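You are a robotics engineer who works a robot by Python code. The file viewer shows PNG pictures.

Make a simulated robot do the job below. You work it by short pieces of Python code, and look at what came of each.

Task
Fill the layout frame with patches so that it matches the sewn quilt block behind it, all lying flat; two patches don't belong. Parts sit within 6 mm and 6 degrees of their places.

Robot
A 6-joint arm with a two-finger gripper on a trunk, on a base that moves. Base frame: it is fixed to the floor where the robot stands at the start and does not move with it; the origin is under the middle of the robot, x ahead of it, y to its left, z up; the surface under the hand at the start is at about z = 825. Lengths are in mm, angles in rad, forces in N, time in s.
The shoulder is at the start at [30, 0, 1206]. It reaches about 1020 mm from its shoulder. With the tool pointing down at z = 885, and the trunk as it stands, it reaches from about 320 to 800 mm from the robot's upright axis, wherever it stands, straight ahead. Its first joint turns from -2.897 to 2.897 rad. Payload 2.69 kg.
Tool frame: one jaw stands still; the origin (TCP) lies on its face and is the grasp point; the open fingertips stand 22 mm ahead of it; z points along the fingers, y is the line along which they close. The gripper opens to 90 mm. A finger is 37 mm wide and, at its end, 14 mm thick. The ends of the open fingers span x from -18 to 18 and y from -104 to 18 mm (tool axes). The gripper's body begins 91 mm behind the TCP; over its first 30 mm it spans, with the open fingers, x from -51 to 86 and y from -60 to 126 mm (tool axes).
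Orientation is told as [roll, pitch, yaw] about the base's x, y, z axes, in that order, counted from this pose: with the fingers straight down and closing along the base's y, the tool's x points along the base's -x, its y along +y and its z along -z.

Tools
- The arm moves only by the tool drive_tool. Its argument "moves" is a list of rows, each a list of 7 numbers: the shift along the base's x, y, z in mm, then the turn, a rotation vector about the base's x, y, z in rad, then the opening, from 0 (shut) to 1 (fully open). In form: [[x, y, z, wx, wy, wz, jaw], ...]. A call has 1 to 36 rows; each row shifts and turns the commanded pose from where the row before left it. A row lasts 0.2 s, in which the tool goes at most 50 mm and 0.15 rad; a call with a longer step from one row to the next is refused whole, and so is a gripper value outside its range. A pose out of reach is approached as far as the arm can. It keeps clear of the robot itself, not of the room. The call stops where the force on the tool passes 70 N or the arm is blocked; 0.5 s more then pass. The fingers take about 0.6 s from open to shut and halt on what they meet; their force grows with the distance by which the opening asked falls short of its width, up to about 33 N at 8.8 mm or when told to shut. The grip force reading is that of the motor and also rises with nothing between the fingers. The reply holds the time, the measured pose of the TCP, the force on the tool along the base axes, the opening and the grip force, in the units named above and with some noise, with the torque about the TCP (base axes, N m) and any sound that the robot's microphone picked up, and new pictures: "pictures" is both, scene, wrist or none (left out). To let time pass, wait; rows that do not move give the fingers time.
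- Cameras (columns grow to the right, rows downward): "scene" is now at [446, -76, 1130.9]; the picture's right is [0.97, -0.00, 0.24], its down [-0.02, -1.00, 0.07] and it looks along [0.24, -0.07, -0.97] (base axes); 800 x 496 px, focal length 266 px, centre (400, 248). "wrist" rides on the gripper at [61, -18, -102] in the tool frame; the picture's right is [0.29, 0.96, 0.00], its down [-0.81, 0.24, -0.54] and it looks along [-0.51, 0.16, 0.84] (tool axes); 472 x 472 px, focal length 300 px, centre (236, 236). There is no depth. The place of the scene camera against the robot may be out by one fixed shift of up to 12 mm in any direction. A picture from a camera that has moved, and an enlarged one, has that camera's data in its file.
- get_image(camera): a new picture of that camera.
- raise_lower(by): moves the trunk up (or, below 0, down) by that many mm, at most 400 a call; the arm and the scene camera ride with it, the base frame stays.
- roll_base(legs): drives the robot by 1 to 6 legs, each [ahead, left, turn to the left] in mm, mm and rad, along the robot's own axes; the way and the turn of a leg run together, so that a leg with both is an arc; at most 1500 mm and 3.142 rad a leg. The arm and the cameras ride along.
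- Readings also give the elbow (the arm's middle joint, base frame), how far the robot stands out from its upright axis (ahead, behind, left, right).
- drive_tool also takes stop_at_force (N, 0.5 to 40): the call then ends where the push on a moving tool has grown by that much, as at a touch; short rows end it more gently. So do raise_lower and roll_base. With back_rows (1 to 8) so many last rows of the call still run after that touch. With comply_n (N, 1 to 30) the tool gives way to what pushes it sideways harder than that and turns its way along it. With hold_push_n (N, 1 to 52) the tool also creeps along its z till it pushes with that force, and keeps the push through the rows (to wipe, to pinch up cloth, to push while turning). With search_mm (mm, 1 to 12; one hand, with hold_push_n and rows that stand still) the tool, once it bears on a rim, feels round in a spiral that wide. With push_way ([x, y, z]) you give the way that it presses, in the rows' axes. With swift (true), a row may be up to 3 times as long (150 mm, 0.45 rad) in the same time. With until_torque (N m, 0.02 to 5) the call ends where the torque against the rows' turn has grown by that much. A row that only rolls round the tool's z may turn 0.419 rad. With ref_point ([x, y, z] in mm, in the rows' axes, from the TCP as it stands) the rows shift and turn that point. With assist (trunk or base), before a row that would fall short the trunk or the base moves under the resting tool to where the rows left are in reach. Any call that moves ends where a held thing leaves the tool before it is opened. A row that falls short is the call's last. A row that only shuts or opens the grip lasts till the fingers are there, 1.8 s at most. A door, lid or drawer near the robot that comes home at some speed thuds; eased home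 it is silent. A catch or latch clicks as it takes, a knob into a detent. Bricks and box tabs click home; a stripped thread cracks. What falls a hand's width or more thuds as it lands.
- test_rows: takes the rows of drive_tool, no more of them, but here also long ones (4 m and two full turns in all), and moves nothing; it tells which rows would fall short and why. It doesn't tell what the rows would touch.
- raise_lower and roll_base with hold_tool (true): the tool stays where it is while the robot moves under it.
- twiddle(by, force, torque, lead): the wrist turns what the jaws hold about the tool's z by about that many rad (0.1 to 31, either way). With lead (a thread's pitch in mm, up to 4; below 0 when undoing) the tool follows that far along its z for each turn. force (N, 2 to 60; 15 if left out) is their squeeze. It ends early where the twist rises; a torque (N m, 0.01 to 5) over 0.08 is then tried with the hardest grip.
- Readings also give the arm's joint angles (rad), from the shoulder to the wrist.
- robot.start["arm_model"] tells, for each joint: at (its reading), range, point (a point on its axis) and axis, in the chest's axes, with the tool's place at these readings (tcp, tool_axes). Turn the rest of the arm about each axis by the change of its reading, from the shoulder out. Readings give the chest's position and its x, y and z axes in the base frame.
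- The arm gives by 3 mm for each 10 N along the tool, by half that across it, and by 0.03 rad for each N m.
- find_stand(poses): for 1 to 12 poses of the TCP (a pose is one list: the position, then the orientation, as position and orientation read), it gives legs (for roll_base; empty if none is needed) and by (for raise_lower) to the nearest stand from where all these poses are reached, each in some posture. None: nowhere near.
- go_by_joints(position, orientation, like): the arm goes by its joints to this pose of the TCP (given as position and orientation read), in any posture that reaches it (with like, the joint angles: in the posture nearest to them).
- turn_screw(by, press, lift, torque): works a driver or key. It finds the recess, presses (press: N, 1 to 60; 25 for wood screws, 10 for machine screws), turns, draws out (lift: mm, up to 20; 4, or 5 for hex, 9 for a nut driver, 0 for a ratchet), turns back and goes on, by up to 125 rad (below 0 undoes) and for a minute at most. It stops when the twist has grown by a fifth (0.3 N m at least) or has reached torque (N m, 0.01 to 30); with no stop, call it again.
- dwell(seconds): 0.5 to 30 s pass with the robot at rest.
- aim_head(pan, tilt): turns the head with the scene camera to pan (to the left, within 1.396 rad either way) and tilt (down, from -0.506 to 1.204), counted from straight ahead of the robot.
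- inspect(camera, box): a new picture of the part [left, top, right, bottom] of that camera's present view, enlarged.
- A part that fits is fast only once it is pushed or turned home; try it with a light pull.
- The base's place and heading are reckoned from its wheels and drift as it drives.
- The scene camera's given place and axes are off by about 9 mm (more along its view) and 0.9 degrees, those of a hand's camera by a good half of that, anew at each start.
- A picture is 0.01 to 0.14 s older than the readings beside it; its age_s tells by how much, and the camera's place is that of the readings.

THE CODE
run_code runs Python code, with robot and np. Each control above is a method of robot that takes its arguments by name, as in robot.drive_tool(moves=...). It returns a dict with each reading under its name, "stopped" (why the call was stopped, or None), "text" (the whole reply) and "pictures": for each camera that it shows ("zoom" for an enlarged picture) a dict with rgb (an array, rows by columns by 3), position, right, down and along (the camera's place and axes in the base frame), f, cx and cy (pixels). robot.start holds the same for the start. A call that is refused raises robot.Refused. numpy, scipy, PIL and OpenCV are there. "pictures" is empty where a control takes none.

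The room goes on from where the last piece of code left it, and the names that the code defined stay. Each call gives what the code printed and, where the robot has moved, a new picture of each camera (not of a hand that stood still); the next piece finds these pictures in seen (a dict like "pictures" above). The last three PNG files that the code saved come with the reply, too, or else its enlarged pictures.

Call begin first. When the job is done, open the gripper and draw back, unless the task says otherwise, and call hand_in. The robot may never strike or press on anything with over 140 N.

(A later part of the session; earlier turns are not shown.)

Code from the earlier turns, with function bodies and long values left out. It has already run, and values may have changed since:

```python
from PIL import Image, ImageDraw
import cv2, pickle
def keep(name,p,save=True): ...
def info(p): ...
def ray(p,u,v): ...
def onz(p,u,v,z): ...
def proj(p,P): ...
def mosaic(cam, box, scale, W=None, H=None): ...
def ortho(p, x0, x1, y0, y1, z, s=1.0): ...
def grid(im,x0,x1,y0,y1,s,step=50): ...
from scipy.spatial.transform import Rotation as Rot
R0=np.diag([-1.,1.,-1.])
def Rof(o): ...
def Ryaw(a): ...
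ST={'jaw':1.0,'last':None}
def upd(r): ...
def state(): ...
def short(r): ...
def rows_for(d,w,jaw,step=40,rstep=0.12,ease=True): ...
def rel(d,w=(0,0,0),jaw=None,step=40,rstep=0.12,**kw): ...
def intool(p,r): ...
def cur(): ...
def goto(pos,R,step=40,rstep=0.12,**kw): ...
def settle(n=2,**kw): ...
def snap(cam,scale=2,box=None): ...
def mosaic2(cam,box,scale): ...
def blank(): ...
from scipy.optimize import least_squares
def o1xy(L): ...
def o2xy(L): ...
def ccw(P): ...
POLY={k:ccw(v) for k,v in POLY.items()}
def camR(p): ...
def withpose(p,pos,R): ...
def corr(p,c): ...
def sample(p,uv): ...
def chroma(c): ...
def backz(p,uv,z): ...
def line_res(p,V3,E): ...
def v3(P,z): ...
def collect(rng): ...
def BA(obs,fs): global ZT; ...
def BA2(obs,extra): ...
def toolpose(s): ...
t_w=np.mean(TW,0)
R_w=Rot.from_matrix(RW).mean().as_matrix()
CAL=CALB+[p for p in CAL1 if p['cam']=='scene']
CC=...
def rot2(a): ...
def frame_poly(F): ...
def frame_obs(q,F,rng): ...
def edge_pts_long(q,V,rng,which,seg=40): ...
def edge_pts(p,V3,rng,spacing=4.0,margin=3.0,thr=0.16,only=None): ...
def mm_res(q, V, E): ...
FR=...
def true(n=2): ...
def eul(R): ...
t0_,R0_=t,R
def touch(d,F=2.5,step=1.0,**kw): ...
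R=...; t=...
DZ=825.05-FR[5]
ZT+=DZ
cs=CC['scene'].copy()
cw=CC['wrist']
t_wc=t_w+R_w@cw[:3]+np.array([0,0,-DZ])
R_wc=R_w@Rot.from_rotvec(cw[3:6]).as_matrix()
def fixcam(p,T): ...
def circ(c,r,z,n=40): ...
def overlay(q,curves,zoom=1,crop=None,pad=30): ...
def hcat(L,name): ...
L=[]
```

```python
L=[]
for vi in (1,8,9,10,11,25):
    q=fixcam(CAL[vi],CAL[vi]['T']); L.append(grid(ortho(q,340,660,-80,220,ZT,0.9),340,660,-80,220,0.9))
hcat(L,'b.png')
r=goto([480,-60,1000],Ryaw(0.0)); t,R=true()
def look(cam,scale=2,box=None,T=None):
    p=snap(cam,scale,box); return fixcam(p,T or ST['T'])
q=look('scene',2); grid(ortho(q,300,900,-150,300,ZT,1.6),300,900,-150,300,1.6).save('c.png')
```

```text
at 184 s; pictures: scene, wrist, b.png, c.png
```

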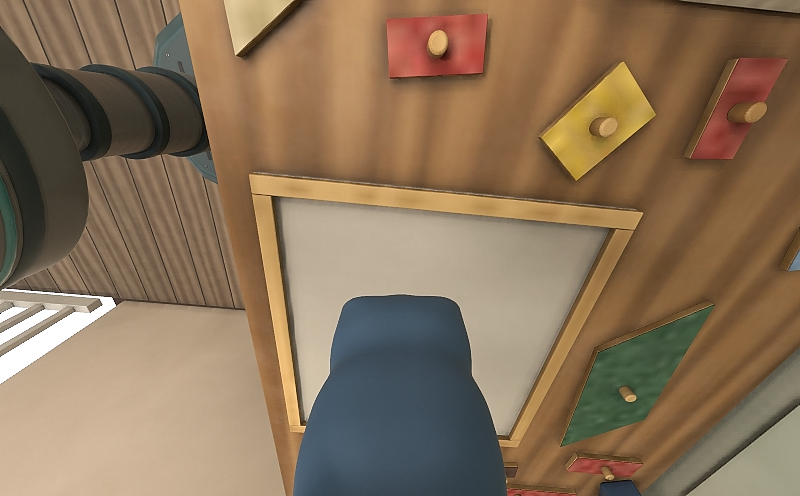

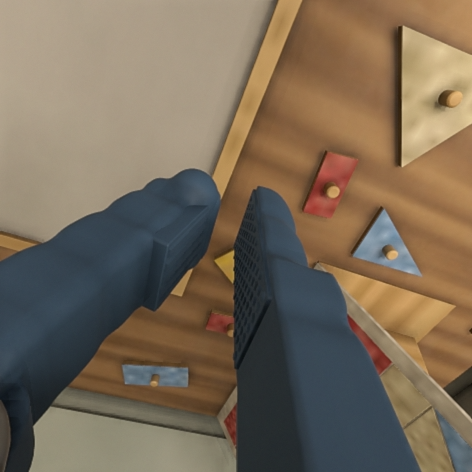

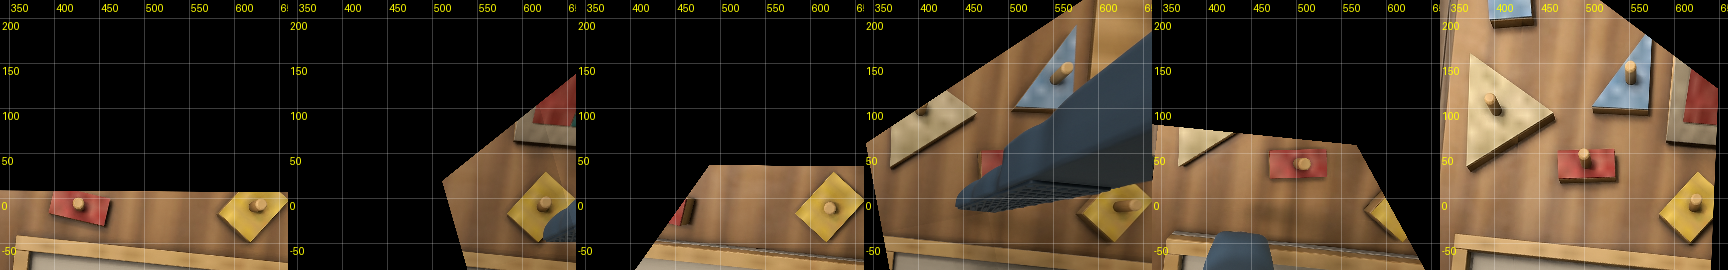

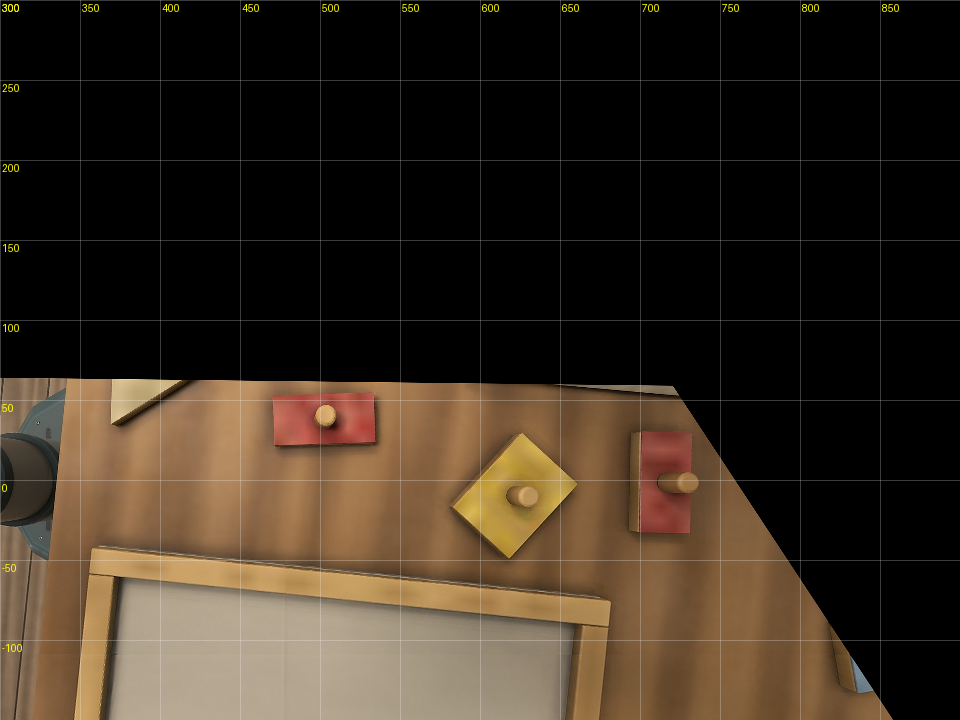

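```python
def rect(u0,u1,v0,v1): return np.array([[u0,v0],[u1,v0],[u1,v1],[u0,v1]],float)
def shrink(P,d):
    t=np.roll(P,-1,0)-P; t/=np.linalg.norm(t,axis=1)[:,None]; n=np.c_[t[:,1],-t[:,0]]; c=(P*n).sum(1)-d
    return np.array([np.linalg.solve(np.array([n[i-1],n[i]]),[c[i-1],c[i]]) for i in range(len(P))])
SLOT={'bA':rect(0,96,240,288),'brA':rect(96,128,240,288),'bB':rect(128,224,240,288),'brB':rect(224,256,240,288),'bs':rect(256,320,240,288),
'btA':np.array([[0,144],[64,240],[0,240.]]),'tt':np.array([[0,144],[128,144],[64,240.]]),'green':np.array([[128,144],[320,144],[256,240],[64,240.]]),'btB':np.array([[320,144],[320,240],[256,240.]]),
'ts':rect(0,128,104,144),'rlA':rect(128,320,104,144),'rmA':rect(0,40,0,104),'teal':rect(40,88,0,104),'rmB':rect(88,128,0,104),
'rsC':rect(128,160,40,104),'yB':rect(160,208,40,104),'rsB':rect(208,240,40,104),'yA':rect(240,288,40,104),'rsA':rect(288,320,40,104),'rlB':rect(128,320,0,40)}
CEN={k:v.mean(0) for k,v in SLOT.items()}; SH={k:shrink(v-CEN[k],0.3) for k,v in SLOT.items()}
def wrap(a): return (a+np.pi)%(2*np.pi)-np.pi
def f2b(g): # (u,v,ang) in frame -> base
    a=FR[2]-np.pi/2; return np.r_[FR[:2]+rot2(a)@(np.array(g[:2])-[160,144]),wrap(g[2]+a)]
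def b2f(g):
    a=FR[2]-np.pi/2; return np.r_[rot2(a).T@(np.array(g[:2])-FR[:2])+[160,144],wrap(g[2]-a)]
def pv(k,g,z): return v3(np.array(g[:2])+SH[k]@rot2(g[2]).T,z)
def pose_from(k,P):
    P=ccw(np.array(P,float)); best=None
    for s in range(len(P)):
        Q=np.roll(P,s,0)-P.mean(0); S=SH[k]; a=np.arctan2((S[:,0]*Q[:,1]-S[:,1]*Q[:,0]).sum(),(S*Q).sum())
        e=np.abs(S@rot2(a).T-Q).max()
        if best is None or e<best[0]: best=(e,a)
    return np.r_[P.mean(0),best[1]],best[0]
def o3xy(L): return np.array([[300+u/1.3,550-v/1.3] for u,v in L])+[-3,-9]
init=dict(POLY)
init.update(tt=o3xy([(103,492),(222,579),(99,656)]),bA=o3xy([(117,323),(179,318),(189,441),(129,446)]),rlA=o3xy([(204,242),(455,237),(456,287),(205,293)]),rsC=o3xy([(641,277),(724,274),(725,315),(642,318)]),
 rsA=np.array([[300+u/1.6,300-v/1.6] for u,v in [(272,397),(374,393),(376,441),(274,445)]]))
off=POLY['yB'].mean(0)-o2xy([(492,420),(577,402),(592,465),(507,485)]).mean(0); print(off)
init.update(ts=o2xy([(207,372),(380,404),(370,457),(197,423)])+off,btB=o2xy([(343,494),(292,616),(371,651)])+off,brA=o2xy([(512,177),(579,175),(579,219),(513,220)])+off,brB=o2xy([(450,560),(492,562),(489,628),(446,626)])+off)
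LOC={}
for k in SLOT:
    if k in init:
        g,e=pose_from(k,init[k]); LOC[k]=b2f(g); print(k,np.round(g,2),round(e,1))
def inmask(q,uv):
    sc=q['f']/(265.9 if q['cam']=='scene' else 299.7); W,H=(800,496) if q['cam']=='scene' else (472,472)
    x=(uv-[q['cx'],q['cy']])/sc+[W/2,H/2]; m=np.zeros(len(uv),bool)
    if q['cam']=='wrist':
        s=max(0,ST['last']['grip_width']-12)
        polys=[[(252,182),(277,185),(296,208),(313,263),(339,270),(353,300),(355,325),(388,385),(428,480),(230,480),(230,245)],
               np.array([(175,166),(205,165),(224,188),(221,230),(198,277),(160,316),(140,313),(62,388),(34,425),(34,480),(-10,480),(-10,255),(48,232),(98,205),(143,177)])+[-2.5*s,-0.8*s]]
    else:
        T=q['T']; P=np.array([[-20,-2,24],[-20,16,24],[20,16,24],[20,-2,24],[20,-2,-20],[20,26,-20],[-20,26,-20],[-20,-2,-20],[-18,-40,22],[18,-40,22]],float)
        h=(proj(q,T[0]+P@T[1].T)-[q['cx'],q['cy']])/sc+[W/2,H/2]; polys=[cv2.convexHull(h.astype(np.float32))[:,0]]
    from matplotlib.path import Path
    for pl in polys: m|=Path(np.array(pl,float)).contains_points(x)
    return m
try: import matplotlib
except Exception as ex: print('no mpl')
def fit_patch(k,g,z,QS,rngs=(5,2,1),spacing=2.5,verbose=True,thr=0.16):
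    g=np.array(g,float)
    for rng in rngs:
        ob=[]
        for q in QS:
            E=edge_pts(q,pv(k,g,z),rng,spacing=spacing,margin=2.0,thr=thr)
            if len(E): E=E[~inmask(q,E[:,1:3])]
            if len(E): ob.append((q,E))
        if not ob: print('no edges',k); return g,0,9
        g0=g.copy()
        f=lambda x:np.concatenate([mm_res(q,pv(k,x,z),E) for q,E in ob]+[0.05*(x-g0)*[1,1,40]])
        s=least_squares(f,g,loss='cauchy',f_scale=max(0.12,rng/6),x_scale=[1,1,0.02]); g=s.x
    res=s.fun[:-3]; n=int((np.abs(res)<0.3).sum()); med=float(np.median(np.abs(res)))
    if verbose:
        print(' fit',k,np.round(g,3),'inl',n,'/',len(res),'med %.2f'%med,[(q['cam'][0],[(int(e),int((E[:,0]==e).sum()),round(float(np.median(mm_res(q,pv(k,g,z),E)[E[:,0]==e])),2)) for e in np.unique(E[:,0])]) for q,E in ob])
    return g,n,med
def boxfor(cam,V,pad=12):
    T=ST['T']; W,H=(800,496) if cam=='scene' else (472,472)
    p=robot.get_image(camera=cam)['pictures'][cam]; p['cam']=cam; p['ori']=np.zeros(3); q=fixcam(p,T)
    V=np.vstack([V[i]+(V[(i+1)%len(V)]-V[i])*s for i in range(len(V)) for s in np.linspace(0,1,12)])
    V=V[(V-q['position'])@q['along']>20]; u=proj(q,V); u=u[(u[:,0]>-20)&(u[:,0]<W+20)&(u[:,1]>-20)&(u[:,1]<H+20)]
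    if not len(u): return None
    return [max(0,u[:,0].min()-pad),max(0,u[:,1].min()-pad),min(W,u[:,0].max()+pad),min(H,u[:,1].max()+pad)]
def lookat(V,cams=('wrist','scene'),pad=15,maxs=5,tiles=1):
    out=[]
    for cam in cams:
        b=boxfor(cam,V,pad); W,H=(800,496) if cam=='scene' else (472,472)
        if b is None: continue
        s=min(maxs,tiles*min(W/(b[2]-b[0]),H/(b[3]-b[1]))*0.98); s=max(s,1.0)
        out.append(look(cam,s,b))
    return out
def servo(t,R,tol=0.5,rtol=0.004,n=6,gain=0.8,w3=(1,1,1),step=40):
    for i in range(n+1):
        tc,Rc_=true(); e=np.array(t)-tc; w=Rot.from_matrix(R@Rc_.T).as_rotvec()
        if (np.abs(e*w3).max()<tol and np.abs(w).max()<rtol) or i==n: break
        g=1.0 if np.linalg.norm(e)>4 else gain
        if np.abs(w).max()<rtol: w=w*0
        r=rel(e*g,w*(1.0 if np.linalg.norm(w)>0.03 else 0.6),step=step)
        if r['stopped']: raise RuntimeError(r['stopped'])
    return tc,Rc_,e,w,i
k='rmA'; g=f2b(LOC[k]); print(g)
yaw=FR[2]-np.pi/2
r=rel([0,0,0],jaw=0.28)
r=goto([g[0]+8,g[1],900],Ryaw(yaw)); true()
```

```text
[ -6.65518121 -17.84391144]
bA [415.08 247.15  -1.48] 0.6
brA [ 633.17 -509.09    1.59] 0.4
bB [851.23 -82.2    1.75] 0.3
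brB [ 5.7852e+02 -7.9213e+02 -5.0000e-02] 0.7
btA [552.06 131.21   3.09] 0.2
tt [405.72  98.18  -1.6 ] 1.4
green [ 748.27 -301.62   -1.53] 0.2
btB [ 482.87 -787.13    2.73] 0.9
ts [ 4.4942e+02 -6.6356e+02 -1.9000e-01] 1.3
rlA [550.85 337.35  -3.12] 0.9
rmA [ 5.0180e+02 -4.7978e+02 -1.1000e-01] 0.2
teal [ 457.54 -596.58    1.45] 0.5
rmB [ 787.77 -486.24   -1.72] 0.3
rsC [822.38 313.31   1.6 ] 0.4
yB [ 630.49 -684.27    1.8 ] 0.6
rsB [715.88  -1.52   3.12] 0.2
yA [622.22  -9.93   2.4 ] 0.1
rsA [502.5   38.12  -1.53] 0.7
rlB [ 6.7324e+02 -5.8064e+02 -1.4000e-01] 0.2
no mpl
[ 5.01801732e+02 -4.79777179e+02 -1.14685099e-01]
at 189 s; pictures: scene, wrist
```

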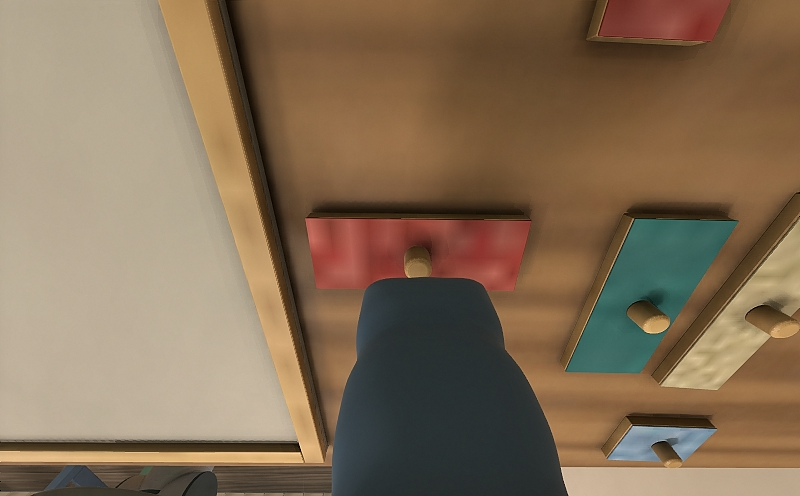

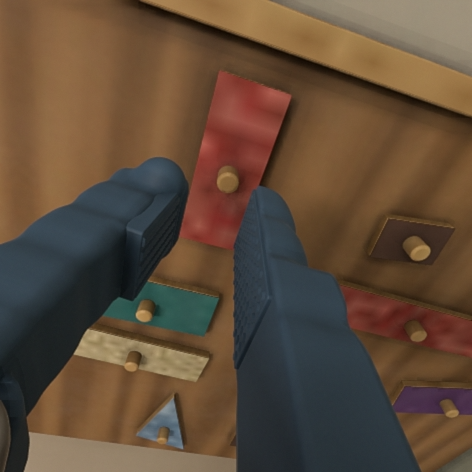

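```python
def inmask(q,uv):
    sc=q['f']/(265.9 if q['cam']=='scene' else 299.7); W,H=(800,496) if q['cam']=='scene' else (472,472)
    x=(uv-[q['cx'],q['cy']])/sc+[W/2,H/2]; m=np.zeros(len(uv),bool)
    if q['cam']=='wrist':
        s=max(0,q.get('gw',ST['last']['grip_width'])-12)
        polys=[[(252,182),(277,185),(296,208),(313,263),(339,270),(353,300),(355,325),(388,385),(428,480),(230,480),(230,245)],
               np.array([(175,166),(205,165),(224,188),(221,230),(198,277),(160,316),(140,313),(62,388),(34,425),(34,480),(-10,480),(-10,255),(48,232),(98,205),(143,177)])+[-2.3*s,-0.8*s]]
    else:
        T=q['T']; P=np.array([[-20,-2,24],[-20,14,24],[20,14,24],[20,-2,24],[20,-2,-20],[20,24,-20],[-20,24,-20],[-20,-2,-20],[-18,-40,22],[18,-40,22]],float)
        h=(proj(q,T[0]+P@T[1].T)-[q['cx'],q['cy']])/sc+[W/2,H/2]; polys=[cv2.convexHull(h.astype(np.float32))[:,0]]
    for pl in polys:
        c=np.array(pl,np.float32).reshape(-1,1,2); m|=np.array([cv2.pointPolygonTest(c,(float(a),float(b)),False)>=0 for a,b in x],bool)
    return m
QS=lookat(pv(k,g,ZT),pad=25); g,n,med=fit_patch(k,g,ZT,QS)
for q in QS: fit_patch(k,g,ZT,[q],rngs=(1,))
R=Ryaw(yaw); KR=6.0
tg=np.r_[g[:2],ZT+22+20]+R[:,1]*(KR+2.0)
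o=servo(tg,R); print(o[2:],short(ST['last']))
r=touch([0,0,-17.5],F=3,step=2); print(short(r)); t,Rt=true(); print(np.round(t-tg,2),np.round(eul(Rt),4))
QS=lookat(pv(k,g,ZT),pad=25); g2,n,med=fit_patch(k,g,ZT,QS)
hcat([overlay(q,[(pv(k,g2,ZT),(0,255,0)),(circ(g2,6,ZT),(255,255,255)),(circ(g2,6,ZT+13),(0,0,255))]) for q in QS],'a.png')
```

```text
fit rmA [ 5.01825e+02 -4.79779e+02 -1.12000e-01] inl 133 / 147 med 0.07 [('w', [(0, 14, -0.01), (1, 19, -0.07), (2, 15, -0.02), (3, 23, 0.02)]), ('s', [(0, 15, -0.1), (1, 40, 0.08), (2, 15, -0.05), (3, 6, -0.07)])]
 fit rmA [ 5.01741e+02 -4.79791e+02 -1.14000e-01] inl 71 / 71 med 0.03 [('w', [(0, 14, -0.02), (1, 19, -0.03), (2, 15, -0.02), (3, 23, -0.02)])]
 fit rmA [ 5.01919e+02 -4.79771e+02 -1.13000e-01] inl 62 / 76 med 0.08 [('s', [(0, 15, -0.08), (1, 40, 0.02), (2, 15, -0.09), (3, 6, 0.06)])]
(array([-0.21202059,  0.32541159, -0.28402094]), array([ 0.0021125 ,  0.00144305, -0.00197384]), 6) t=196.4 pos=[509.5, -481.1, 869.4] ori=[0.001, -0.001, -1.669] F=[0.3, 0.2, 0.8] grip=25.1/0.1N stopped=None
t=198.6 pos=[508.9, -480.1, 851.8] ori=[0.001, -0.001, -1.669] F=[-0.3, 0.1, -0.6] grip=25.1/0.2N stopped=None
[ -0.09   0.27 -16.72] [ 0.0017 -0.002  -1.6708]
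 fit rmA [ 5.01924e+02 -4.79897e+02 -1.10000e-01] inl 101 / 113 med 0.06 [('w', [(0, 14, 0.03), (1, 12, -0.09), (2, 15, -0.04), (3, 18, 0.04)]), ('s', [(0, 12, -0.03), (1, 23, 0.1), (2, 15, 0.03), (3, 4, -0.03)])]
at 199 s; pictures: scene, wrist, a.png
```

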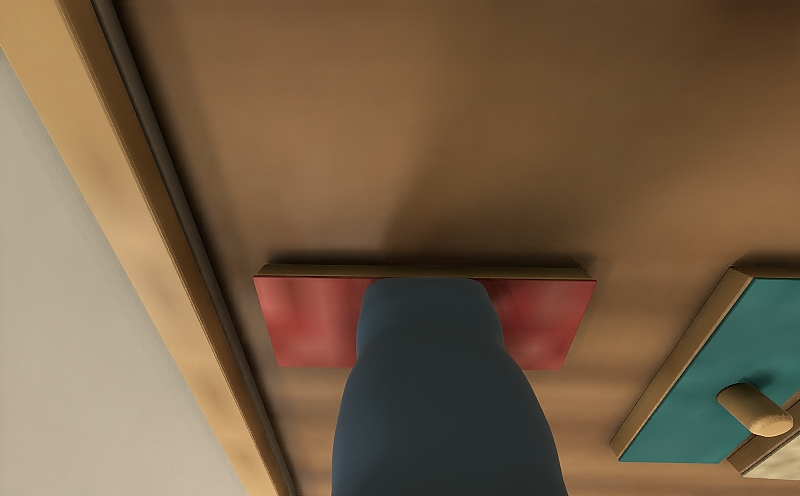

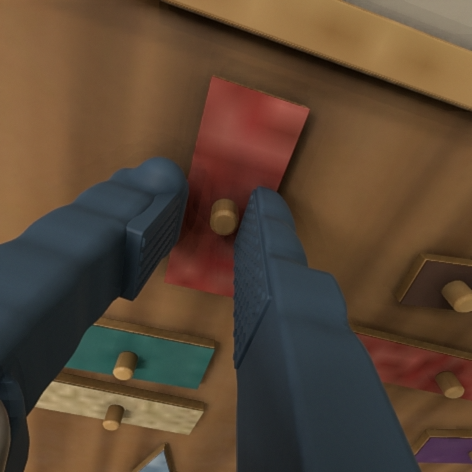

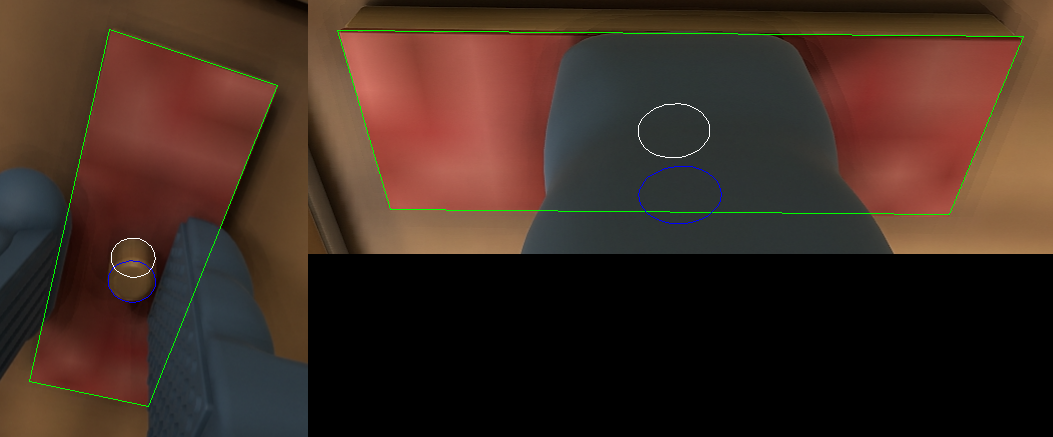

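```python
def grip(j,n=4):
    j0=ST['jaw']; ST['jaw']=j
    rows=[[0,0,0,0,0,0,float(j0+(j-j0)*(i+1)/n)] for i in range(n)]+[[0,0,0,0,0,0,j]]*2
    return upd(robot.drive_tool(moves=rows))
def Rz(a): return Rot.from_euler('z',a).as_matrix()
def inhand_from(g,z,T): # patch pose in tool axes
    return T[1].T@(np.r_[g[:2],z]-T[0]), T[1].T@Rz(g[2])
def held(H,T): return T[0]+T[1]@H[0], T[1]@H[1]
def pv6(k,P): return P[0]+v3(SH[k],0)@P[1].T
def plane_res(q,V,E):
    d=np.array(q['along'])+np.outer((E[:,1]-q['cx'])/q['f'],q['right'])+np.outer((E[:,2]-q['cy'])/q['f'],q['down'])
    nz=np.cross(V[1]-V[0],V[2]-V[1]); nz/=np.linalg.norm(nz); o=np.array(q['position'])
    X=o+d*(((V[0]-o)@nz)/(d@nz))[:,None]; i=E[:,0].astype(int); A=V[i]; t=V[(i+1)%len(V)]-A; t/=np.linalg.norm(t,axis=1)[:,None]
    return ((X-A)*np.cross(t,nz)).sum(1)
def fit_held(k,H,QS,rngs=(3,1.5,0.8),zs=0.5,ts=0.02,thr=0.16):
    T=QS[0]['T']; P0=held(H,T); x=np.zeros(6)
    mk=lambda x:(P0[0]+x[:3],Rot.from_rotvec(x[3:]).as_matrix()@P0[1])
    for rng in rngs:
        ob=[]
        for q in QS:
            E=edge_pts(q,pv6(k,mk(x)),rng,spacing=2,margin=2.0,thr=thr)
            if len(E): E=E[~inmask(q,E[:,1:3])]
            if len(E): ob.append((q,E))
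        if not ob: raise RuntimeError('patch not seen in hand')
        f=lambda x:np.concatenate([plane_res(q,pv6(k,mk(x)),E) for q,E in ob]+[x*0.3/np.array([4,4,zs,ts,ts,0.2])])
        s=least_squares(f,x,loss='cauchy',f_scale=max(0.12,rng/6),x_scale=[1,1,1,.02,.02,.02]); x=s.x
    P=mk(x); res=s.fun[:-6]; n=int((np.abs(res)<0.3).sum())
    H2=(T[1].T@(P[0]-T[0]),T[1].T@P[1])
    print(' held',k,'d',np.round(x[:3],2),np.round(x[3:],4),'intool',np.round(H2[0],2),'normal',np.round(H2[1][:2,2],4),'inl',n,'/',len(res),[(q['cam'][0],[(int(e),int((E[:,0]==e).sum()),round(float(np.median(plane_res(q,pv6(k,P),E)[E[:,0]==e])),2)) for e in np.unique(E[:,0])]) for q,E in ob])
    return H2,n
r=grip(0.07,5); print(short(r)); t,Rt=true(); print(short(ST['last']),np.round(t-tg,2),np.round(eul(Rt),4))
QS=lookat(pv(k,g2,ZT),pad=25); g3,n,med=fit_patch(k,g2,ZT,QS); H=inhand_from(g3,ZT,ST['T']); print(H[0])
H,n=fit_held(k,H,QS)
r=rel([0,0,25],step=10); true(); print(short(ST['last']))
QS=lookat(pv6(k,held(H,ST['T'])),pad=15); H,n=fit_held(k,H,QS)
hcat([overlay(q,[(pv6(k,held(H,ST['T'])),(0,255,0))]) for q in QS],'a.png')
```

```text
t=201.5 pos=[508.9, -480.4, 851.5] ori=[0.003, 0.004, -1.67] F=[0.0, 0.2, -0.3] grip=6.0/0.0N stopped=None
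t=202.0 pos=[508.9, -480.3, 851.5] ori=[0.003, 0.004, -1.67] F=[-0.1, -0.2, -0.9] grip=6.0/0.1N stopped=None [ -0.14   0.02 -17.07] [ 0.0041  0.0031 -1.671 ]
 fit rmA [ 5.03524e+02 -4.80080e+02 -1.10000e-01] inl 98 / 111 med 0.07 [('w', [(0, 10, 0.07), (1, 13, -0.07), (2, 15, -0.01), (3, 14, 0.01)]), ('s', [(0, 12, 0.03), (1, 28, 0.05), (2, 15, 0.08), (3, 4, 0.07)])]
[-0.19352972 -6.23463424 24.90927906]
 held rmA d [0.   0.02 0.04] [ 0.0002  0.0055 -0.001 ] intool [-0.17 -6.23 24.87] normal [0.0034 0.0096] inl 129 / 139 [('w', [(0, 11, 0.04), (1, 16, -0.07), (2, 18, -0.05), (3, 17, 0.06)]), ('s', [(0, 15, 0.02), (1, 39, 0.03), (2, 18, 0.05), (3, 5, -0.03)])]
t=204.2 pos=[509.9, -481.9, 878.4] ori=[0.003, 0.004, -1.67] F=[0.5, 0.1, 0.1] grip=6.0/0.0N stopped=None
 held rmA d [-0.34  1.53 -0.15] [-0.0738 -0.0096 -0.001 ] intool [ 1.31 -6.72 25.03] normal [ 0.0758 -0.0073] inl 52 / 54 [('w', [(0, 1, -0.01), (2, 16, 0.0), (3, 18, -0.01)]), ('s', [(1, 1, 0.76), (2, 18, 0.01)])]
at 204 s; pictures: scene, wrist, a.png
```

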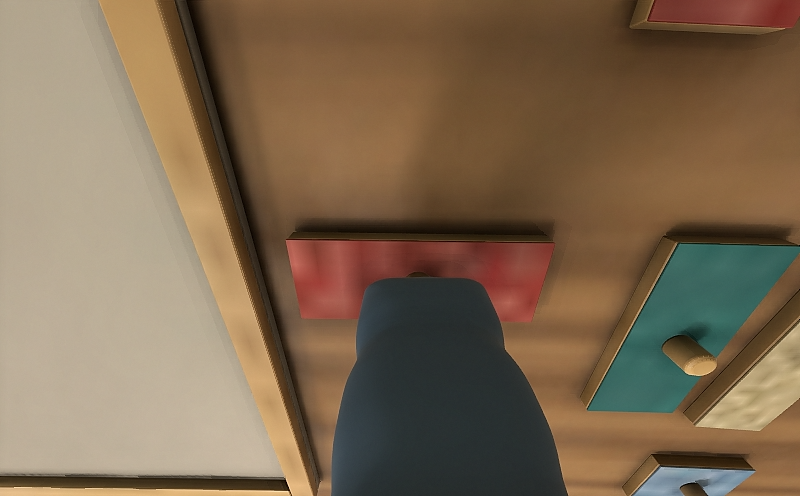

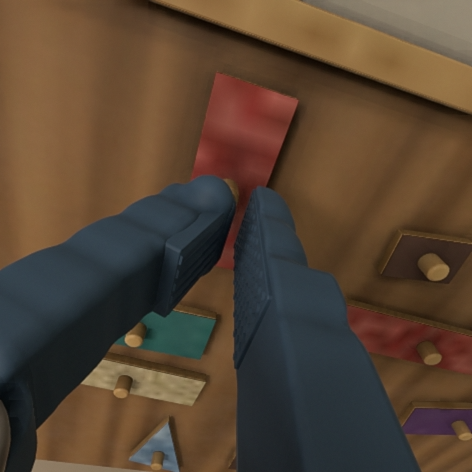

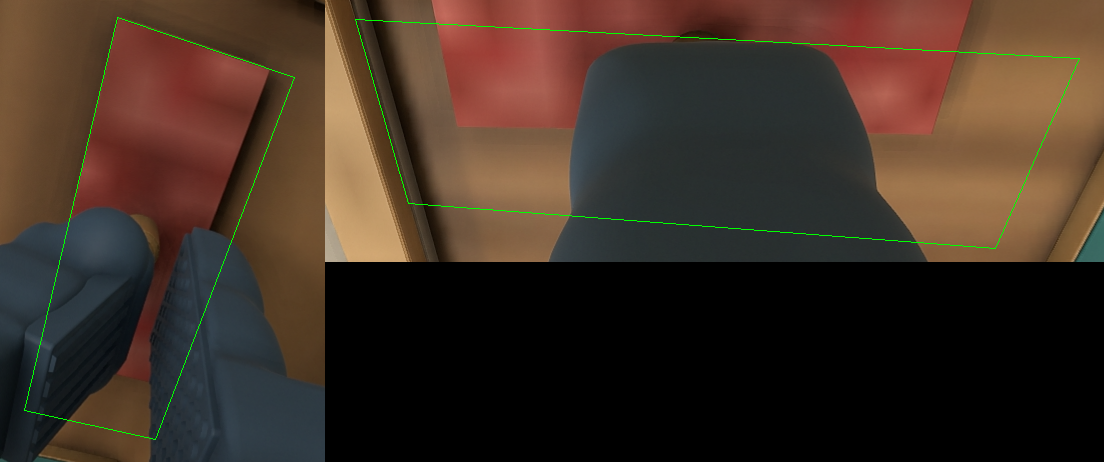

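```python
grip(0.2,2)
tg=np.r_[g3[:2],ZT+22+16]+R[:,1]*(KR+1.2)
o=servo(tg,R,n=3); print(o[2:],short(ST['last']))
r=touch([0,0,-14.2],F=3,step=2); print(short(r)); t,Rt=true(); print(np.round(t-tg,2),np.round(eul(Rt),4))
for j in (0.08,0.04,0.0):
    r=grip(j,2); t,Rt=true(); print(j,short(ST['last']),np.round(t-tg,2),np.round(eul(Rt),4))
QS=lookat(pv(k,g3,ZT),pad=25); g4,n,med=fit_patch(k,g3,ZT,QS); H=inhand_from(g4,ZT,ST['T']); print(H[0])
H,n=fit_held(k,H,QS)
hcat([overlay(q,[(pv6(k,held(H,ST['T'])),(0,255,0))]) for q in QS],'a.png')
```

```text
(array([-0.10636985,  0.90289543, -0.5870907 ]), array([ 0.00206745,  0.00139805, -0.00195432]), 3) t=209.1 pos=[510.5, -481.3, 866.6] ori=[0.002, -0.002, -1.669] F=[-0.1, -0.9, 0.2] grip=18.1/0.1N stopped=None
t=211.1 pos=[511.3, -480.9, 851.2] ori=[0.002, -0.002, -1.669] F=[-0.8, 0.4, 0.3] grip=18.1/0.1N stopped=None
[ -0.3   -0.3  -13.21] [ 1.5000e-03 -1.9000e-03 -1.6709e+00]
0.08 t=213.5 pos=[511.3, -480.8, 851.1] ori=[-0.002, -0.001, -1.67] F=[0.4, 0.3, 1.4] grip=7.7/0.2N stopped=None [ -0.14  -0.08 -13.51] [-1.600e-03  2.000e-04 -1.671e+00]
0.04 t=215.4 pos=[510.8, -480.1, 851.6] ori=[-0.003, 0.0, -1.67] F=[-0.6, -0.8, 0.1] grip=2.9/0.0N stopped=None [  0.05   0.03 -13.96] [-0.0041  0.0022 -1.671 ]
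0.0 t=216.9 pos=[510.7, -480.0, 851.9] ori=[0.002, 0.002, -1.669] F=[0.4, 0.4, 0.7] grip=0.1/25.3N stopped=None [  0.02   0.14 -13.62] [ 0.0034  0.003  -1.6711]
 fit rmA [ 5.04478e+02 -4.80026e+02 -1.11000e-01] inl 91 / 103 med 0.06 [('w', [(0, 5, 0.14), (1, 13, -0.04), (2, 15, -0.03), (3, 14, 0.0)]), ('s', [(0, 12, 0.03), (1, 25, 0.03), (2, 15, 0.08), (3, 4, 0.0)])]
[-0.05414068 -6.3454435  24.35351585]
 held rmA d [0.01 0.01 0.04] [0.0001 0.0008 0.0001] intool [-0.04 -6.33 24.31] normal [0.003  0.0042] inl 111 / 127 [('w', [(0, 6, 0.1), (1, 16, -0.07), (2, 18, -0.03), (3, 17, 0.01)]), ('s', [(0, 15, -0.01), (1, 32, 0.04), (2, 18, 0.04), (3, 5, -0.05)])]
at 217 s; pictures: scene, wrist, a.png
```

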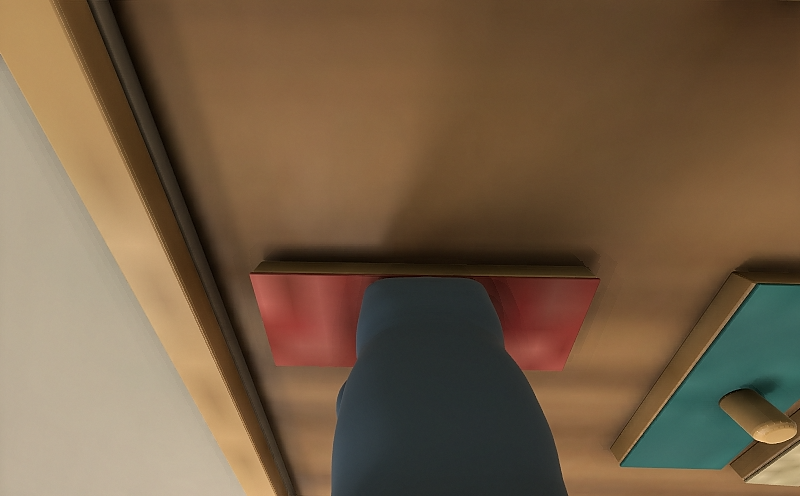

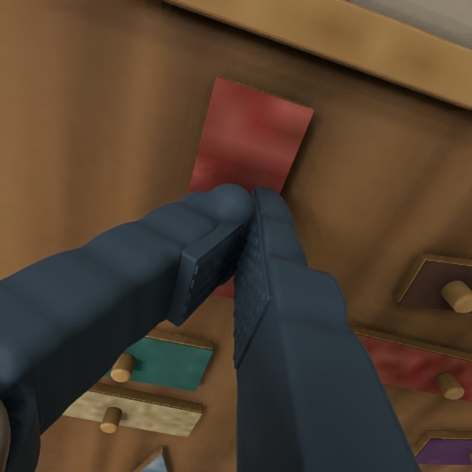

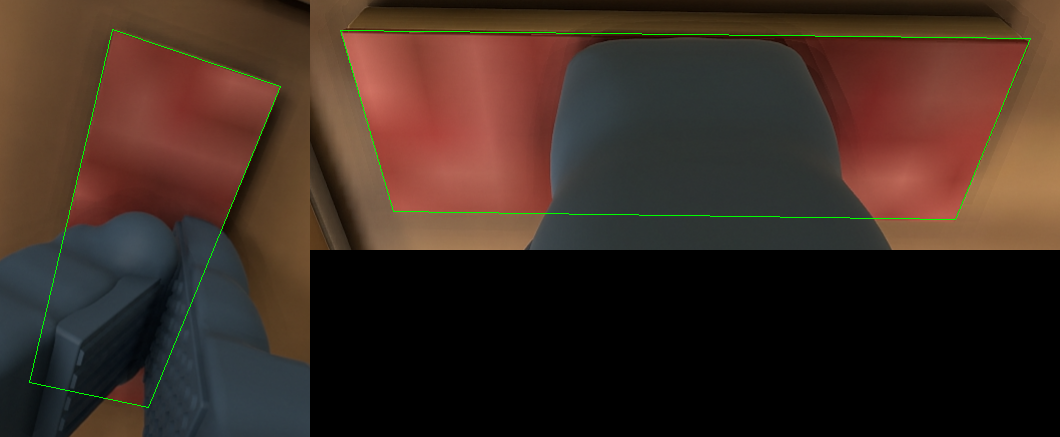

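```python
r=rel([0,0,15],step=5); true(); print(short(ST['last']))
q=look('wrist',4,[140,130,320,380]); keep('a',q)
g5,n,med=fit_patch(k,g4,ZT,lookat(pv(k,g4,ZT),pad=25))
qt=withpose(dict(f=299.7,cx=236,cy=236),t_wc,R_wc)
def ony(u,v,y=0):
    d=ray(qt,u,v); return np.round(t_wc+d*(y-t_wc[1])/d[1],1)
for uv in [(258,187),(250,205),(270,298),(236,367),(234,245),(236,275)]: print(uv,ony(*uv))
```

```text
t=218.9 pos=[511.5, -481.0, 867.4] ori=[0.002, 0.002, -1.669] F=[0.3, 0.0, 0.5] grip=0.1/25.8N stopped=None
 fit rmA [ 5.03677e+02 -4.79959e+02 -1.12000e-01] inl 102 / 119 med 0.06 [('w', [(1, 15, -0.09), (2, 15, -0.04), (3, 16, 0.03)]), ('s', [(0, 13, -0.06), (1, 40, 0.04), (2, 15, -0.01), (3, 5, -0.07)])]
(258, 187) [20.9  0.   9.6]
(250, 205) [11.1  0.  12.9]
(270, 298) [ 17.4   0.  -47.7]
(236, 367) [-10.9   0.  -46.9]
(234, 245) [-12.9   0.   17.7]
(236, 275) [-10.1   0.   -7.5]
at 219 s; pictures: scene, wrist, a.png
```

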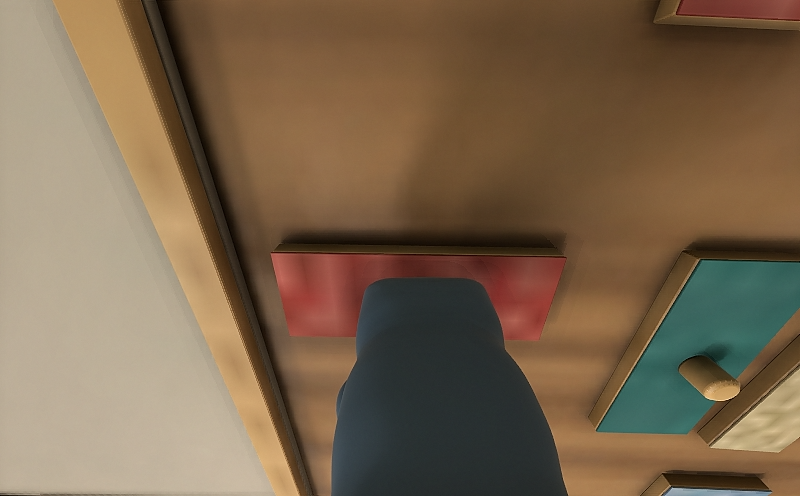

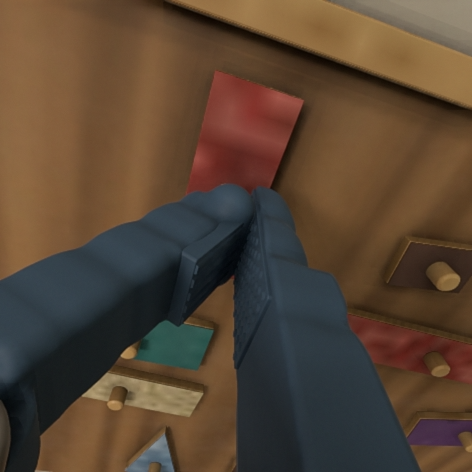

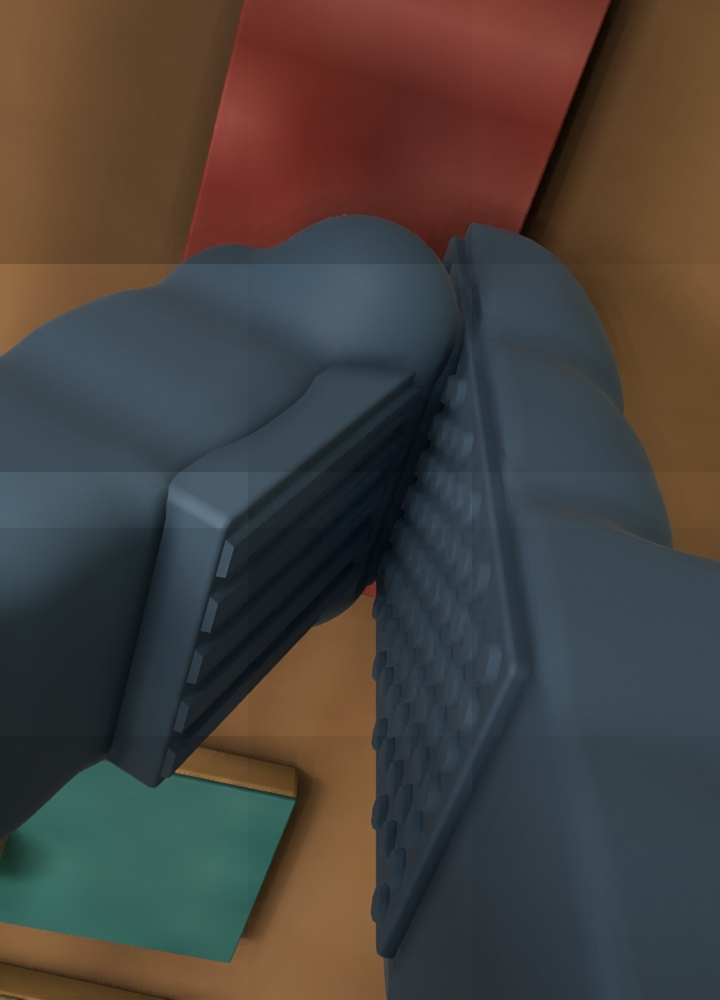

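```python
r=rel([0,0,40]); r=rel([0,230,0]); 
TIP=[]; L=[]
for j in (0.0,0.13,0.3,0.5):
    grip(j,2); true(); q=look('wrist',4,[70,110,306,346]); q['gw']=ST['last']['grip_width']; TIP.append(q); print(q['gw'])
    L.append(Image.fromarray(q['rgb'][:700]).resize((472,350)))
hcat(L,'a.png')
print(R_wc, t_wc)
```

```text
0.1
12.0
26.8
44.8
[[ 0.27838505 -0.81399213 -0.50982209]
 [ 0.96045279  0.23278959  0.15277252]
 [-0.00567436 -0.53218964  0.84660616]] [ 62.31173766 -21.52183205 -98.85204189]
at 229 s; pictures: scene, wrist, a.png
```

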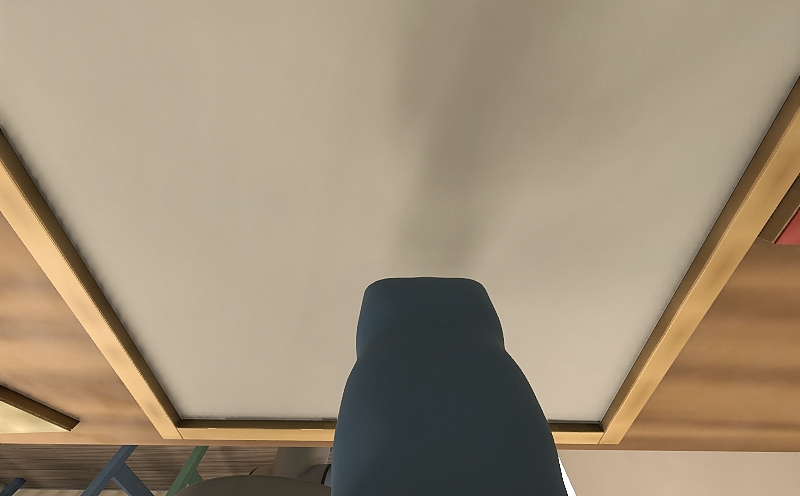

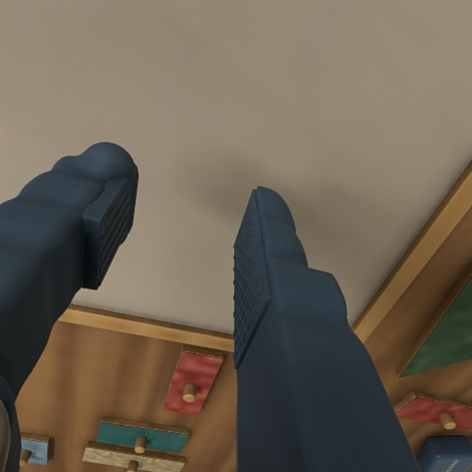

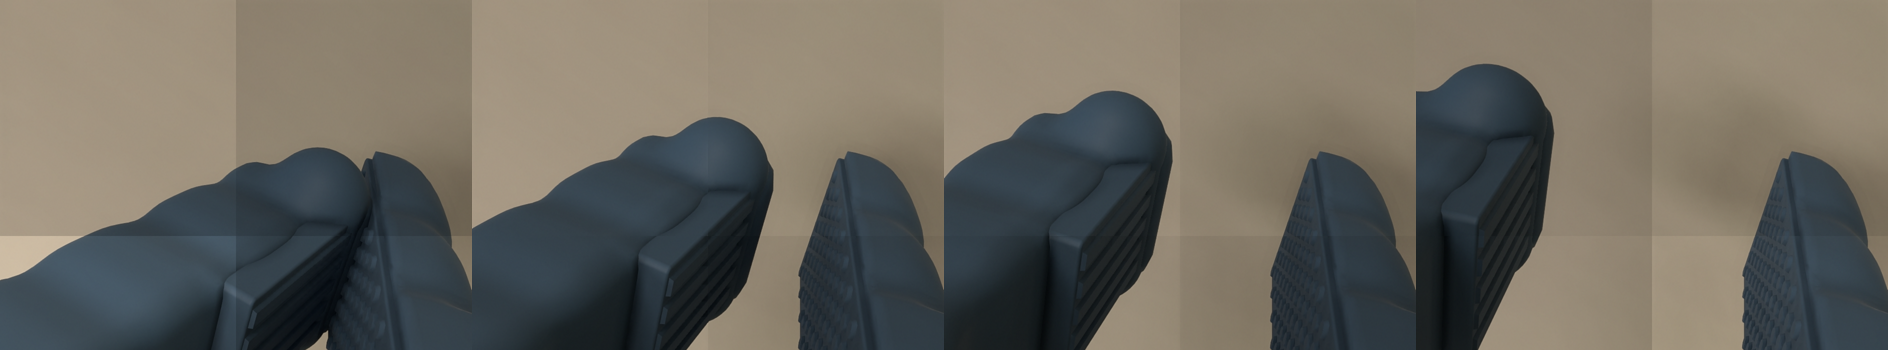

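```python
def Rtilt(yaw,al): return Ryaw(yaw)@Rot.from_euler('x',-al).as_matrix()
TT=[]
for al,j in ((0.3,0.13),(0.3,0.5),(0.45,0.13),(0.45,0.3),(0.45,0.0),(0.6,0.13),(0.6,0.0)):
    w=j*90; est=max(22*np.cos(al),6*np.cos(al)+(w+9)*np.sin(al)+9)
    rel([0,0,10]) ; grip(j,2)
    r=goto([520,-240,825+est+30],Rtilt(yaw,al)); r=goto([520,-240,825+est+10],Rtilt(yaw,al),stop_at_force=3); true()
    r=touch([0,0,-25],F=2.5); t,Rt=true(3); dn=Rt.T@[0,0,-1]
    TT.append((np.arctan2(-dn[1],dn[2]),ST['last']['grip_width'],t[2]-825.05)); print(np.round(TT[-1],3),'fixed tip %.1f'%(22*np.cos(al)),ST['last']['ft_force'],r['stopped'] is not None)
    rel([0,0,15])
```

```text
[ 0.301 11.7   21.057] fixed tip 21.0 [-0.2, -0.5, 0.2] True
[ 0.301 45.1   32.74 ] fixed tip 21.0 [0.0, 0.0, 1.4] True
[ 0.449 11.5   21.829] fixed tip 19.8 [0.9, -0.4, 1.2] True
[ 0.451 26.6   30.835] fixed tip 19.8 [0.1, 0.6, 0.6] True
[ 0.446  0.    19.827] fixed tip 19.8 [-0.8, -0.2, 2.1] True
[ 0.6   12.3   25.771] fixed tip 18.2 [0.7, -0.6, -0.3] True
[ 0.605  0.1   18.051] fixed tip 18.2 [0.1, -1.7, 2.0] True
at 295 s; pictures: scene, wrist
```

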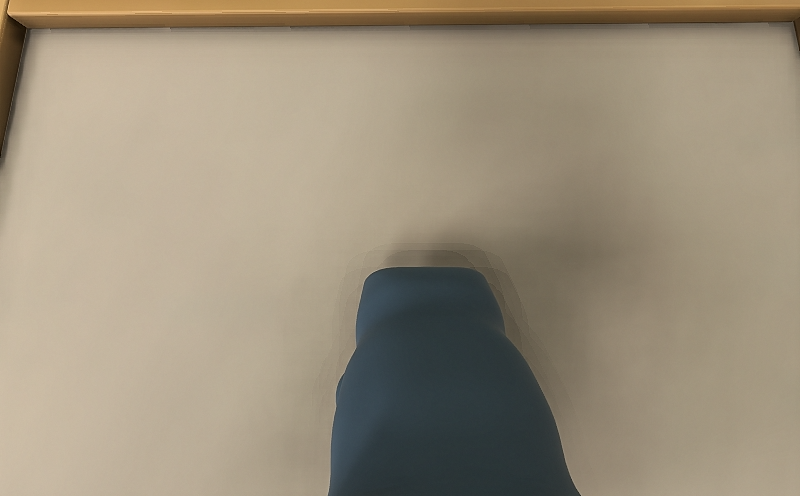

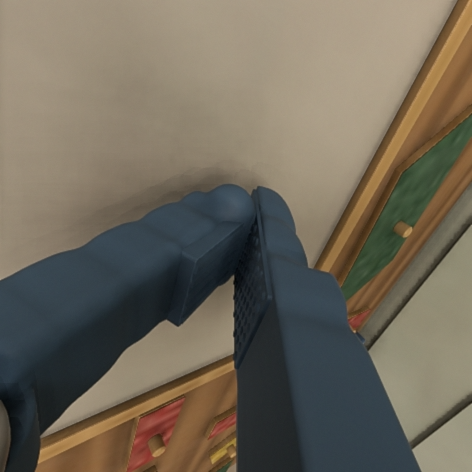

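```python
KH=13.0
def grasp_pose(g,z,yaw,al,et,gap,dx=0):
    R=Rtilt(yaw,al); hdir=Ryaw(yaw)[:,1]
    tip=np.r_[g[:2],z+et]+hdir*(KR+(KH-et)*np.tan(al)+gap)+R[:,0]*dx
    return tip-22*R[:,2],R
r=rel([0,0,20]); grip(0.2,2); al=0.3
tg,R=grasp_pose(g5,ZT,yaw,al,0.5,1.0)
r=goto(tg+[0,0,40],R); true()
g6,n,med=fit_patch(k,g5,ZT,lookat(pv(k,g5,ZT),pad=25))
tg,R=grasp_pose(g6,ZT,yaw,al,0.5,1.0)
o=servo(tg+[0,0,15],R,n=4,tol=0.6); print(o[2:])
r=touch([0,0,-17],F=2.5,step=1.5); t,Rt=true(); print(short(ST['last']),np.round(t-tg,2))
for j in (0.15,0.11,0.07,0.03):
    r=grip(j,2); t,Rt=true(); print(j,short(ST['last']),np.round(t-tg,2))
    if ST['last']['grasp_force']>10: break
QS=lookat(pv(k,g6,ZT),pad=25); H=inhand_from(g6,ZT,ST['T']); H,n=fit_held(k,H,QS)
keep('a',look('wrist',4,[150,130,310,290]))
```

```text
fit rmA [ 5.03564e+02 -4.80606e+02 -1.15000e-01] inl 124 / 143 med 0.05 [('w', [(0, 5, 0.11), (1, 40, 0.04), (2, 15, 0.03), (3, 18, -0.05)]), ('s', [(0, 8, 0.04), (1, 40, -0.17), (2, 15, 0.01), (3, 2, 0.11)])]
(array([-0.00451489, -0.11494889, -0.08301619]), array([ 0.00368769,  0.00086056, -0.00107242]), 2)
t=306.1 pos=[507.4, -481.3, 850.6] ori=[0.299, -0.003, -1.672] F=[0.5, 0.5, -0.5] grip=18.3/0.0N stopped=None [0.3  0.42 1.78]
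0.15 t=307.8 pos=[509.3, -481.0, 849.9] ori=[0.299, -0.001, -1.672] F=[-0.4, -0.3, -0.2] grip=13.5/0.1N stopped=None [0.62 0.19 1.15]
0.11 t=310.2 pos=[508.2, -481.6, 849.9] ori=[0.297, 0.0, -1.672] F=[-0.2, 0.1, -0.4] grip=10.2/4.7N stopped=stopped in row 2: the held thing left the tool; the commanded pose is now the measured one [ 0.28 -0.45  1.46]
0.07 t=312.3 pos=[508.6, -481.4, 850.1] ori=[0.295, 0.003, -1.671] F=[-0.9, 0.5, 1.9] grip=10.1/15.7N stopped=None [ 0.62 -0.25  1.71]
 held rmA d [2.56 0.34 0.44] [0.0029 0.0297 0.0055] intool [ 0.73 -9.04 21.06] normal [0.0027 0.3204] inl 117 / 125 [('w', [(0, 13, 0.1), (1, 16, -0.02), (2, 18, -0.02), (3, 16, -0.02)]), ('s', [(0, 12, -0.07), (1, 27, 0.0), (2, 18, 0.02), (3, 5, -0.02)])]
at 312 s; pictures: scene, wrist, a.png
```

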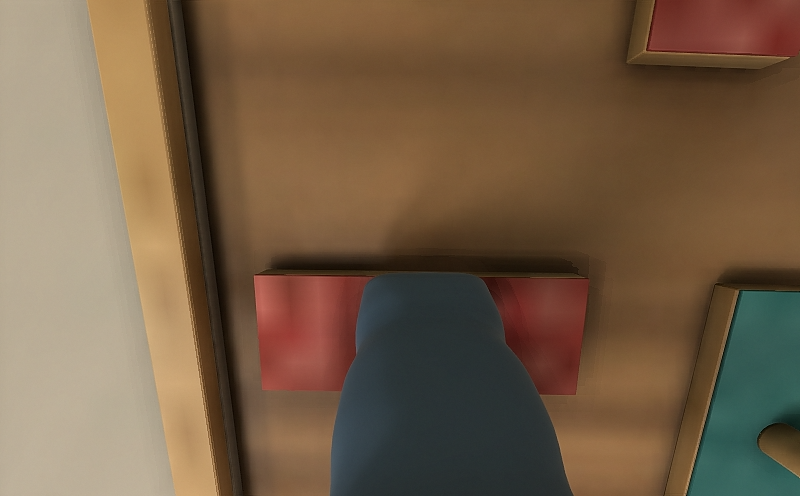

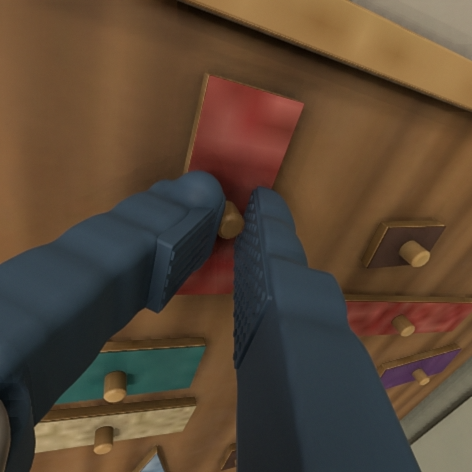

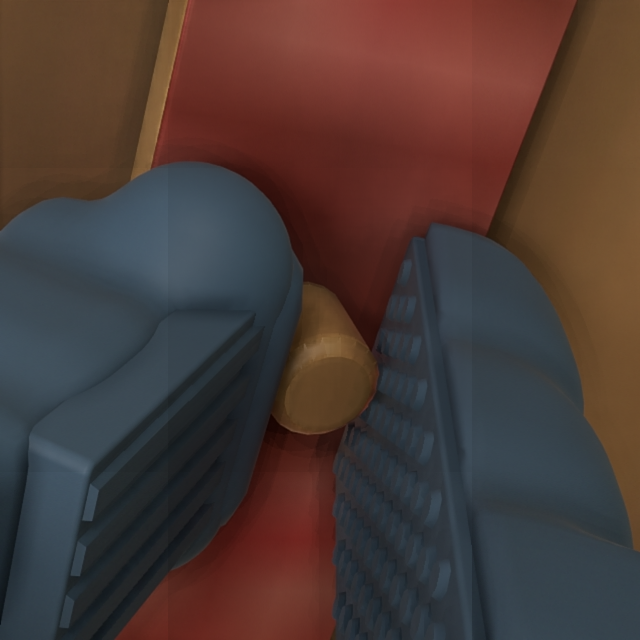

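```python
r=rel([0,0,12],step=5); true(); print(short(ST['last']))
for i in range(3):
    QS=lookat(pv6(k,held(H,ST['T'])),pad=20); H,n=fit_held(k,H,QS,rngs=(5,3,1.5,0.8),zs=2,ts=0.1)
    upd(robot.dwell(seconds=4)); true(); print(short(ST['last']))
hcat([overlay(q,[(pv6(k,held(H,ST['T'])),(0,255,0))]) for q in QS],'a.png')
```

```text
STOPPED stopped in row 6: the held thing left the tool; the commanded pose is now the measured one
t=314.7 pos=[507.0, -481.8, 861.9] ori=[0.295, 0.006, -1.672] F=[0.2, 0.5, -1.1] grip=6.3/0.1N stopped=None
 held rmA d [-0.91  1.    3.16] [ 0.021  -0.0208 -0.0727] intool [ 1.64 -9.08 17.76] normal [-0.022   0.3017] inl 35 / 44 [('w', [(0, 1, 0.0), (2, 12, -0.0)]), ('s', [(1, 19, 0.01), (2, 12, 0.04)])]
t=319.2 pos=[507.0, -481.8, 861.9] ori=[0.295, 0.006, -1.672] F=[0.1, -1.3, 0.0] grip=6.3/0.1N stopped=None
 held rmA d [ 1.73 -0.24  2.58] [-0.0387 -0.1257  0.0031] intool [ 1.59 -6.66 15.79] normal [0.0035 0.1768] inl 44 / 48 [('w', [(0, 1, 0.0), (2, 11, -0.01)]), ('s', [(1, 18, -0.01), (2, 18, 0.0)])]
t=323.7 pos=[507.0, -481.8, 861.9] ori=[0.295, 0.006, -1.672] F=[0.9, 0.4, -0.3] grip=6.3/0.0N stopped=None
 held rmA d [ 0.23 -0.09  0.14] [-0.0013 -0.0078 -0.0047] intool [ 1.53 -6.39 15.72] normal [0.0046 0.169 ] inl 43 / 47 [('w', [(0, 1, -0.01), (2, 11, -0.02)]), ('s', [(1, 17, -0.0), (2, 18, -0.0)])]
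t=328.2 pos=[507.0, -481.8, 861.9] ori=[0.295, 0.006, -1.672] F=[0.8, -0.2, -0.7] grip=6.3/0.1N stopped=None
at 328 s; pictures: scene, wrist, a.png
```

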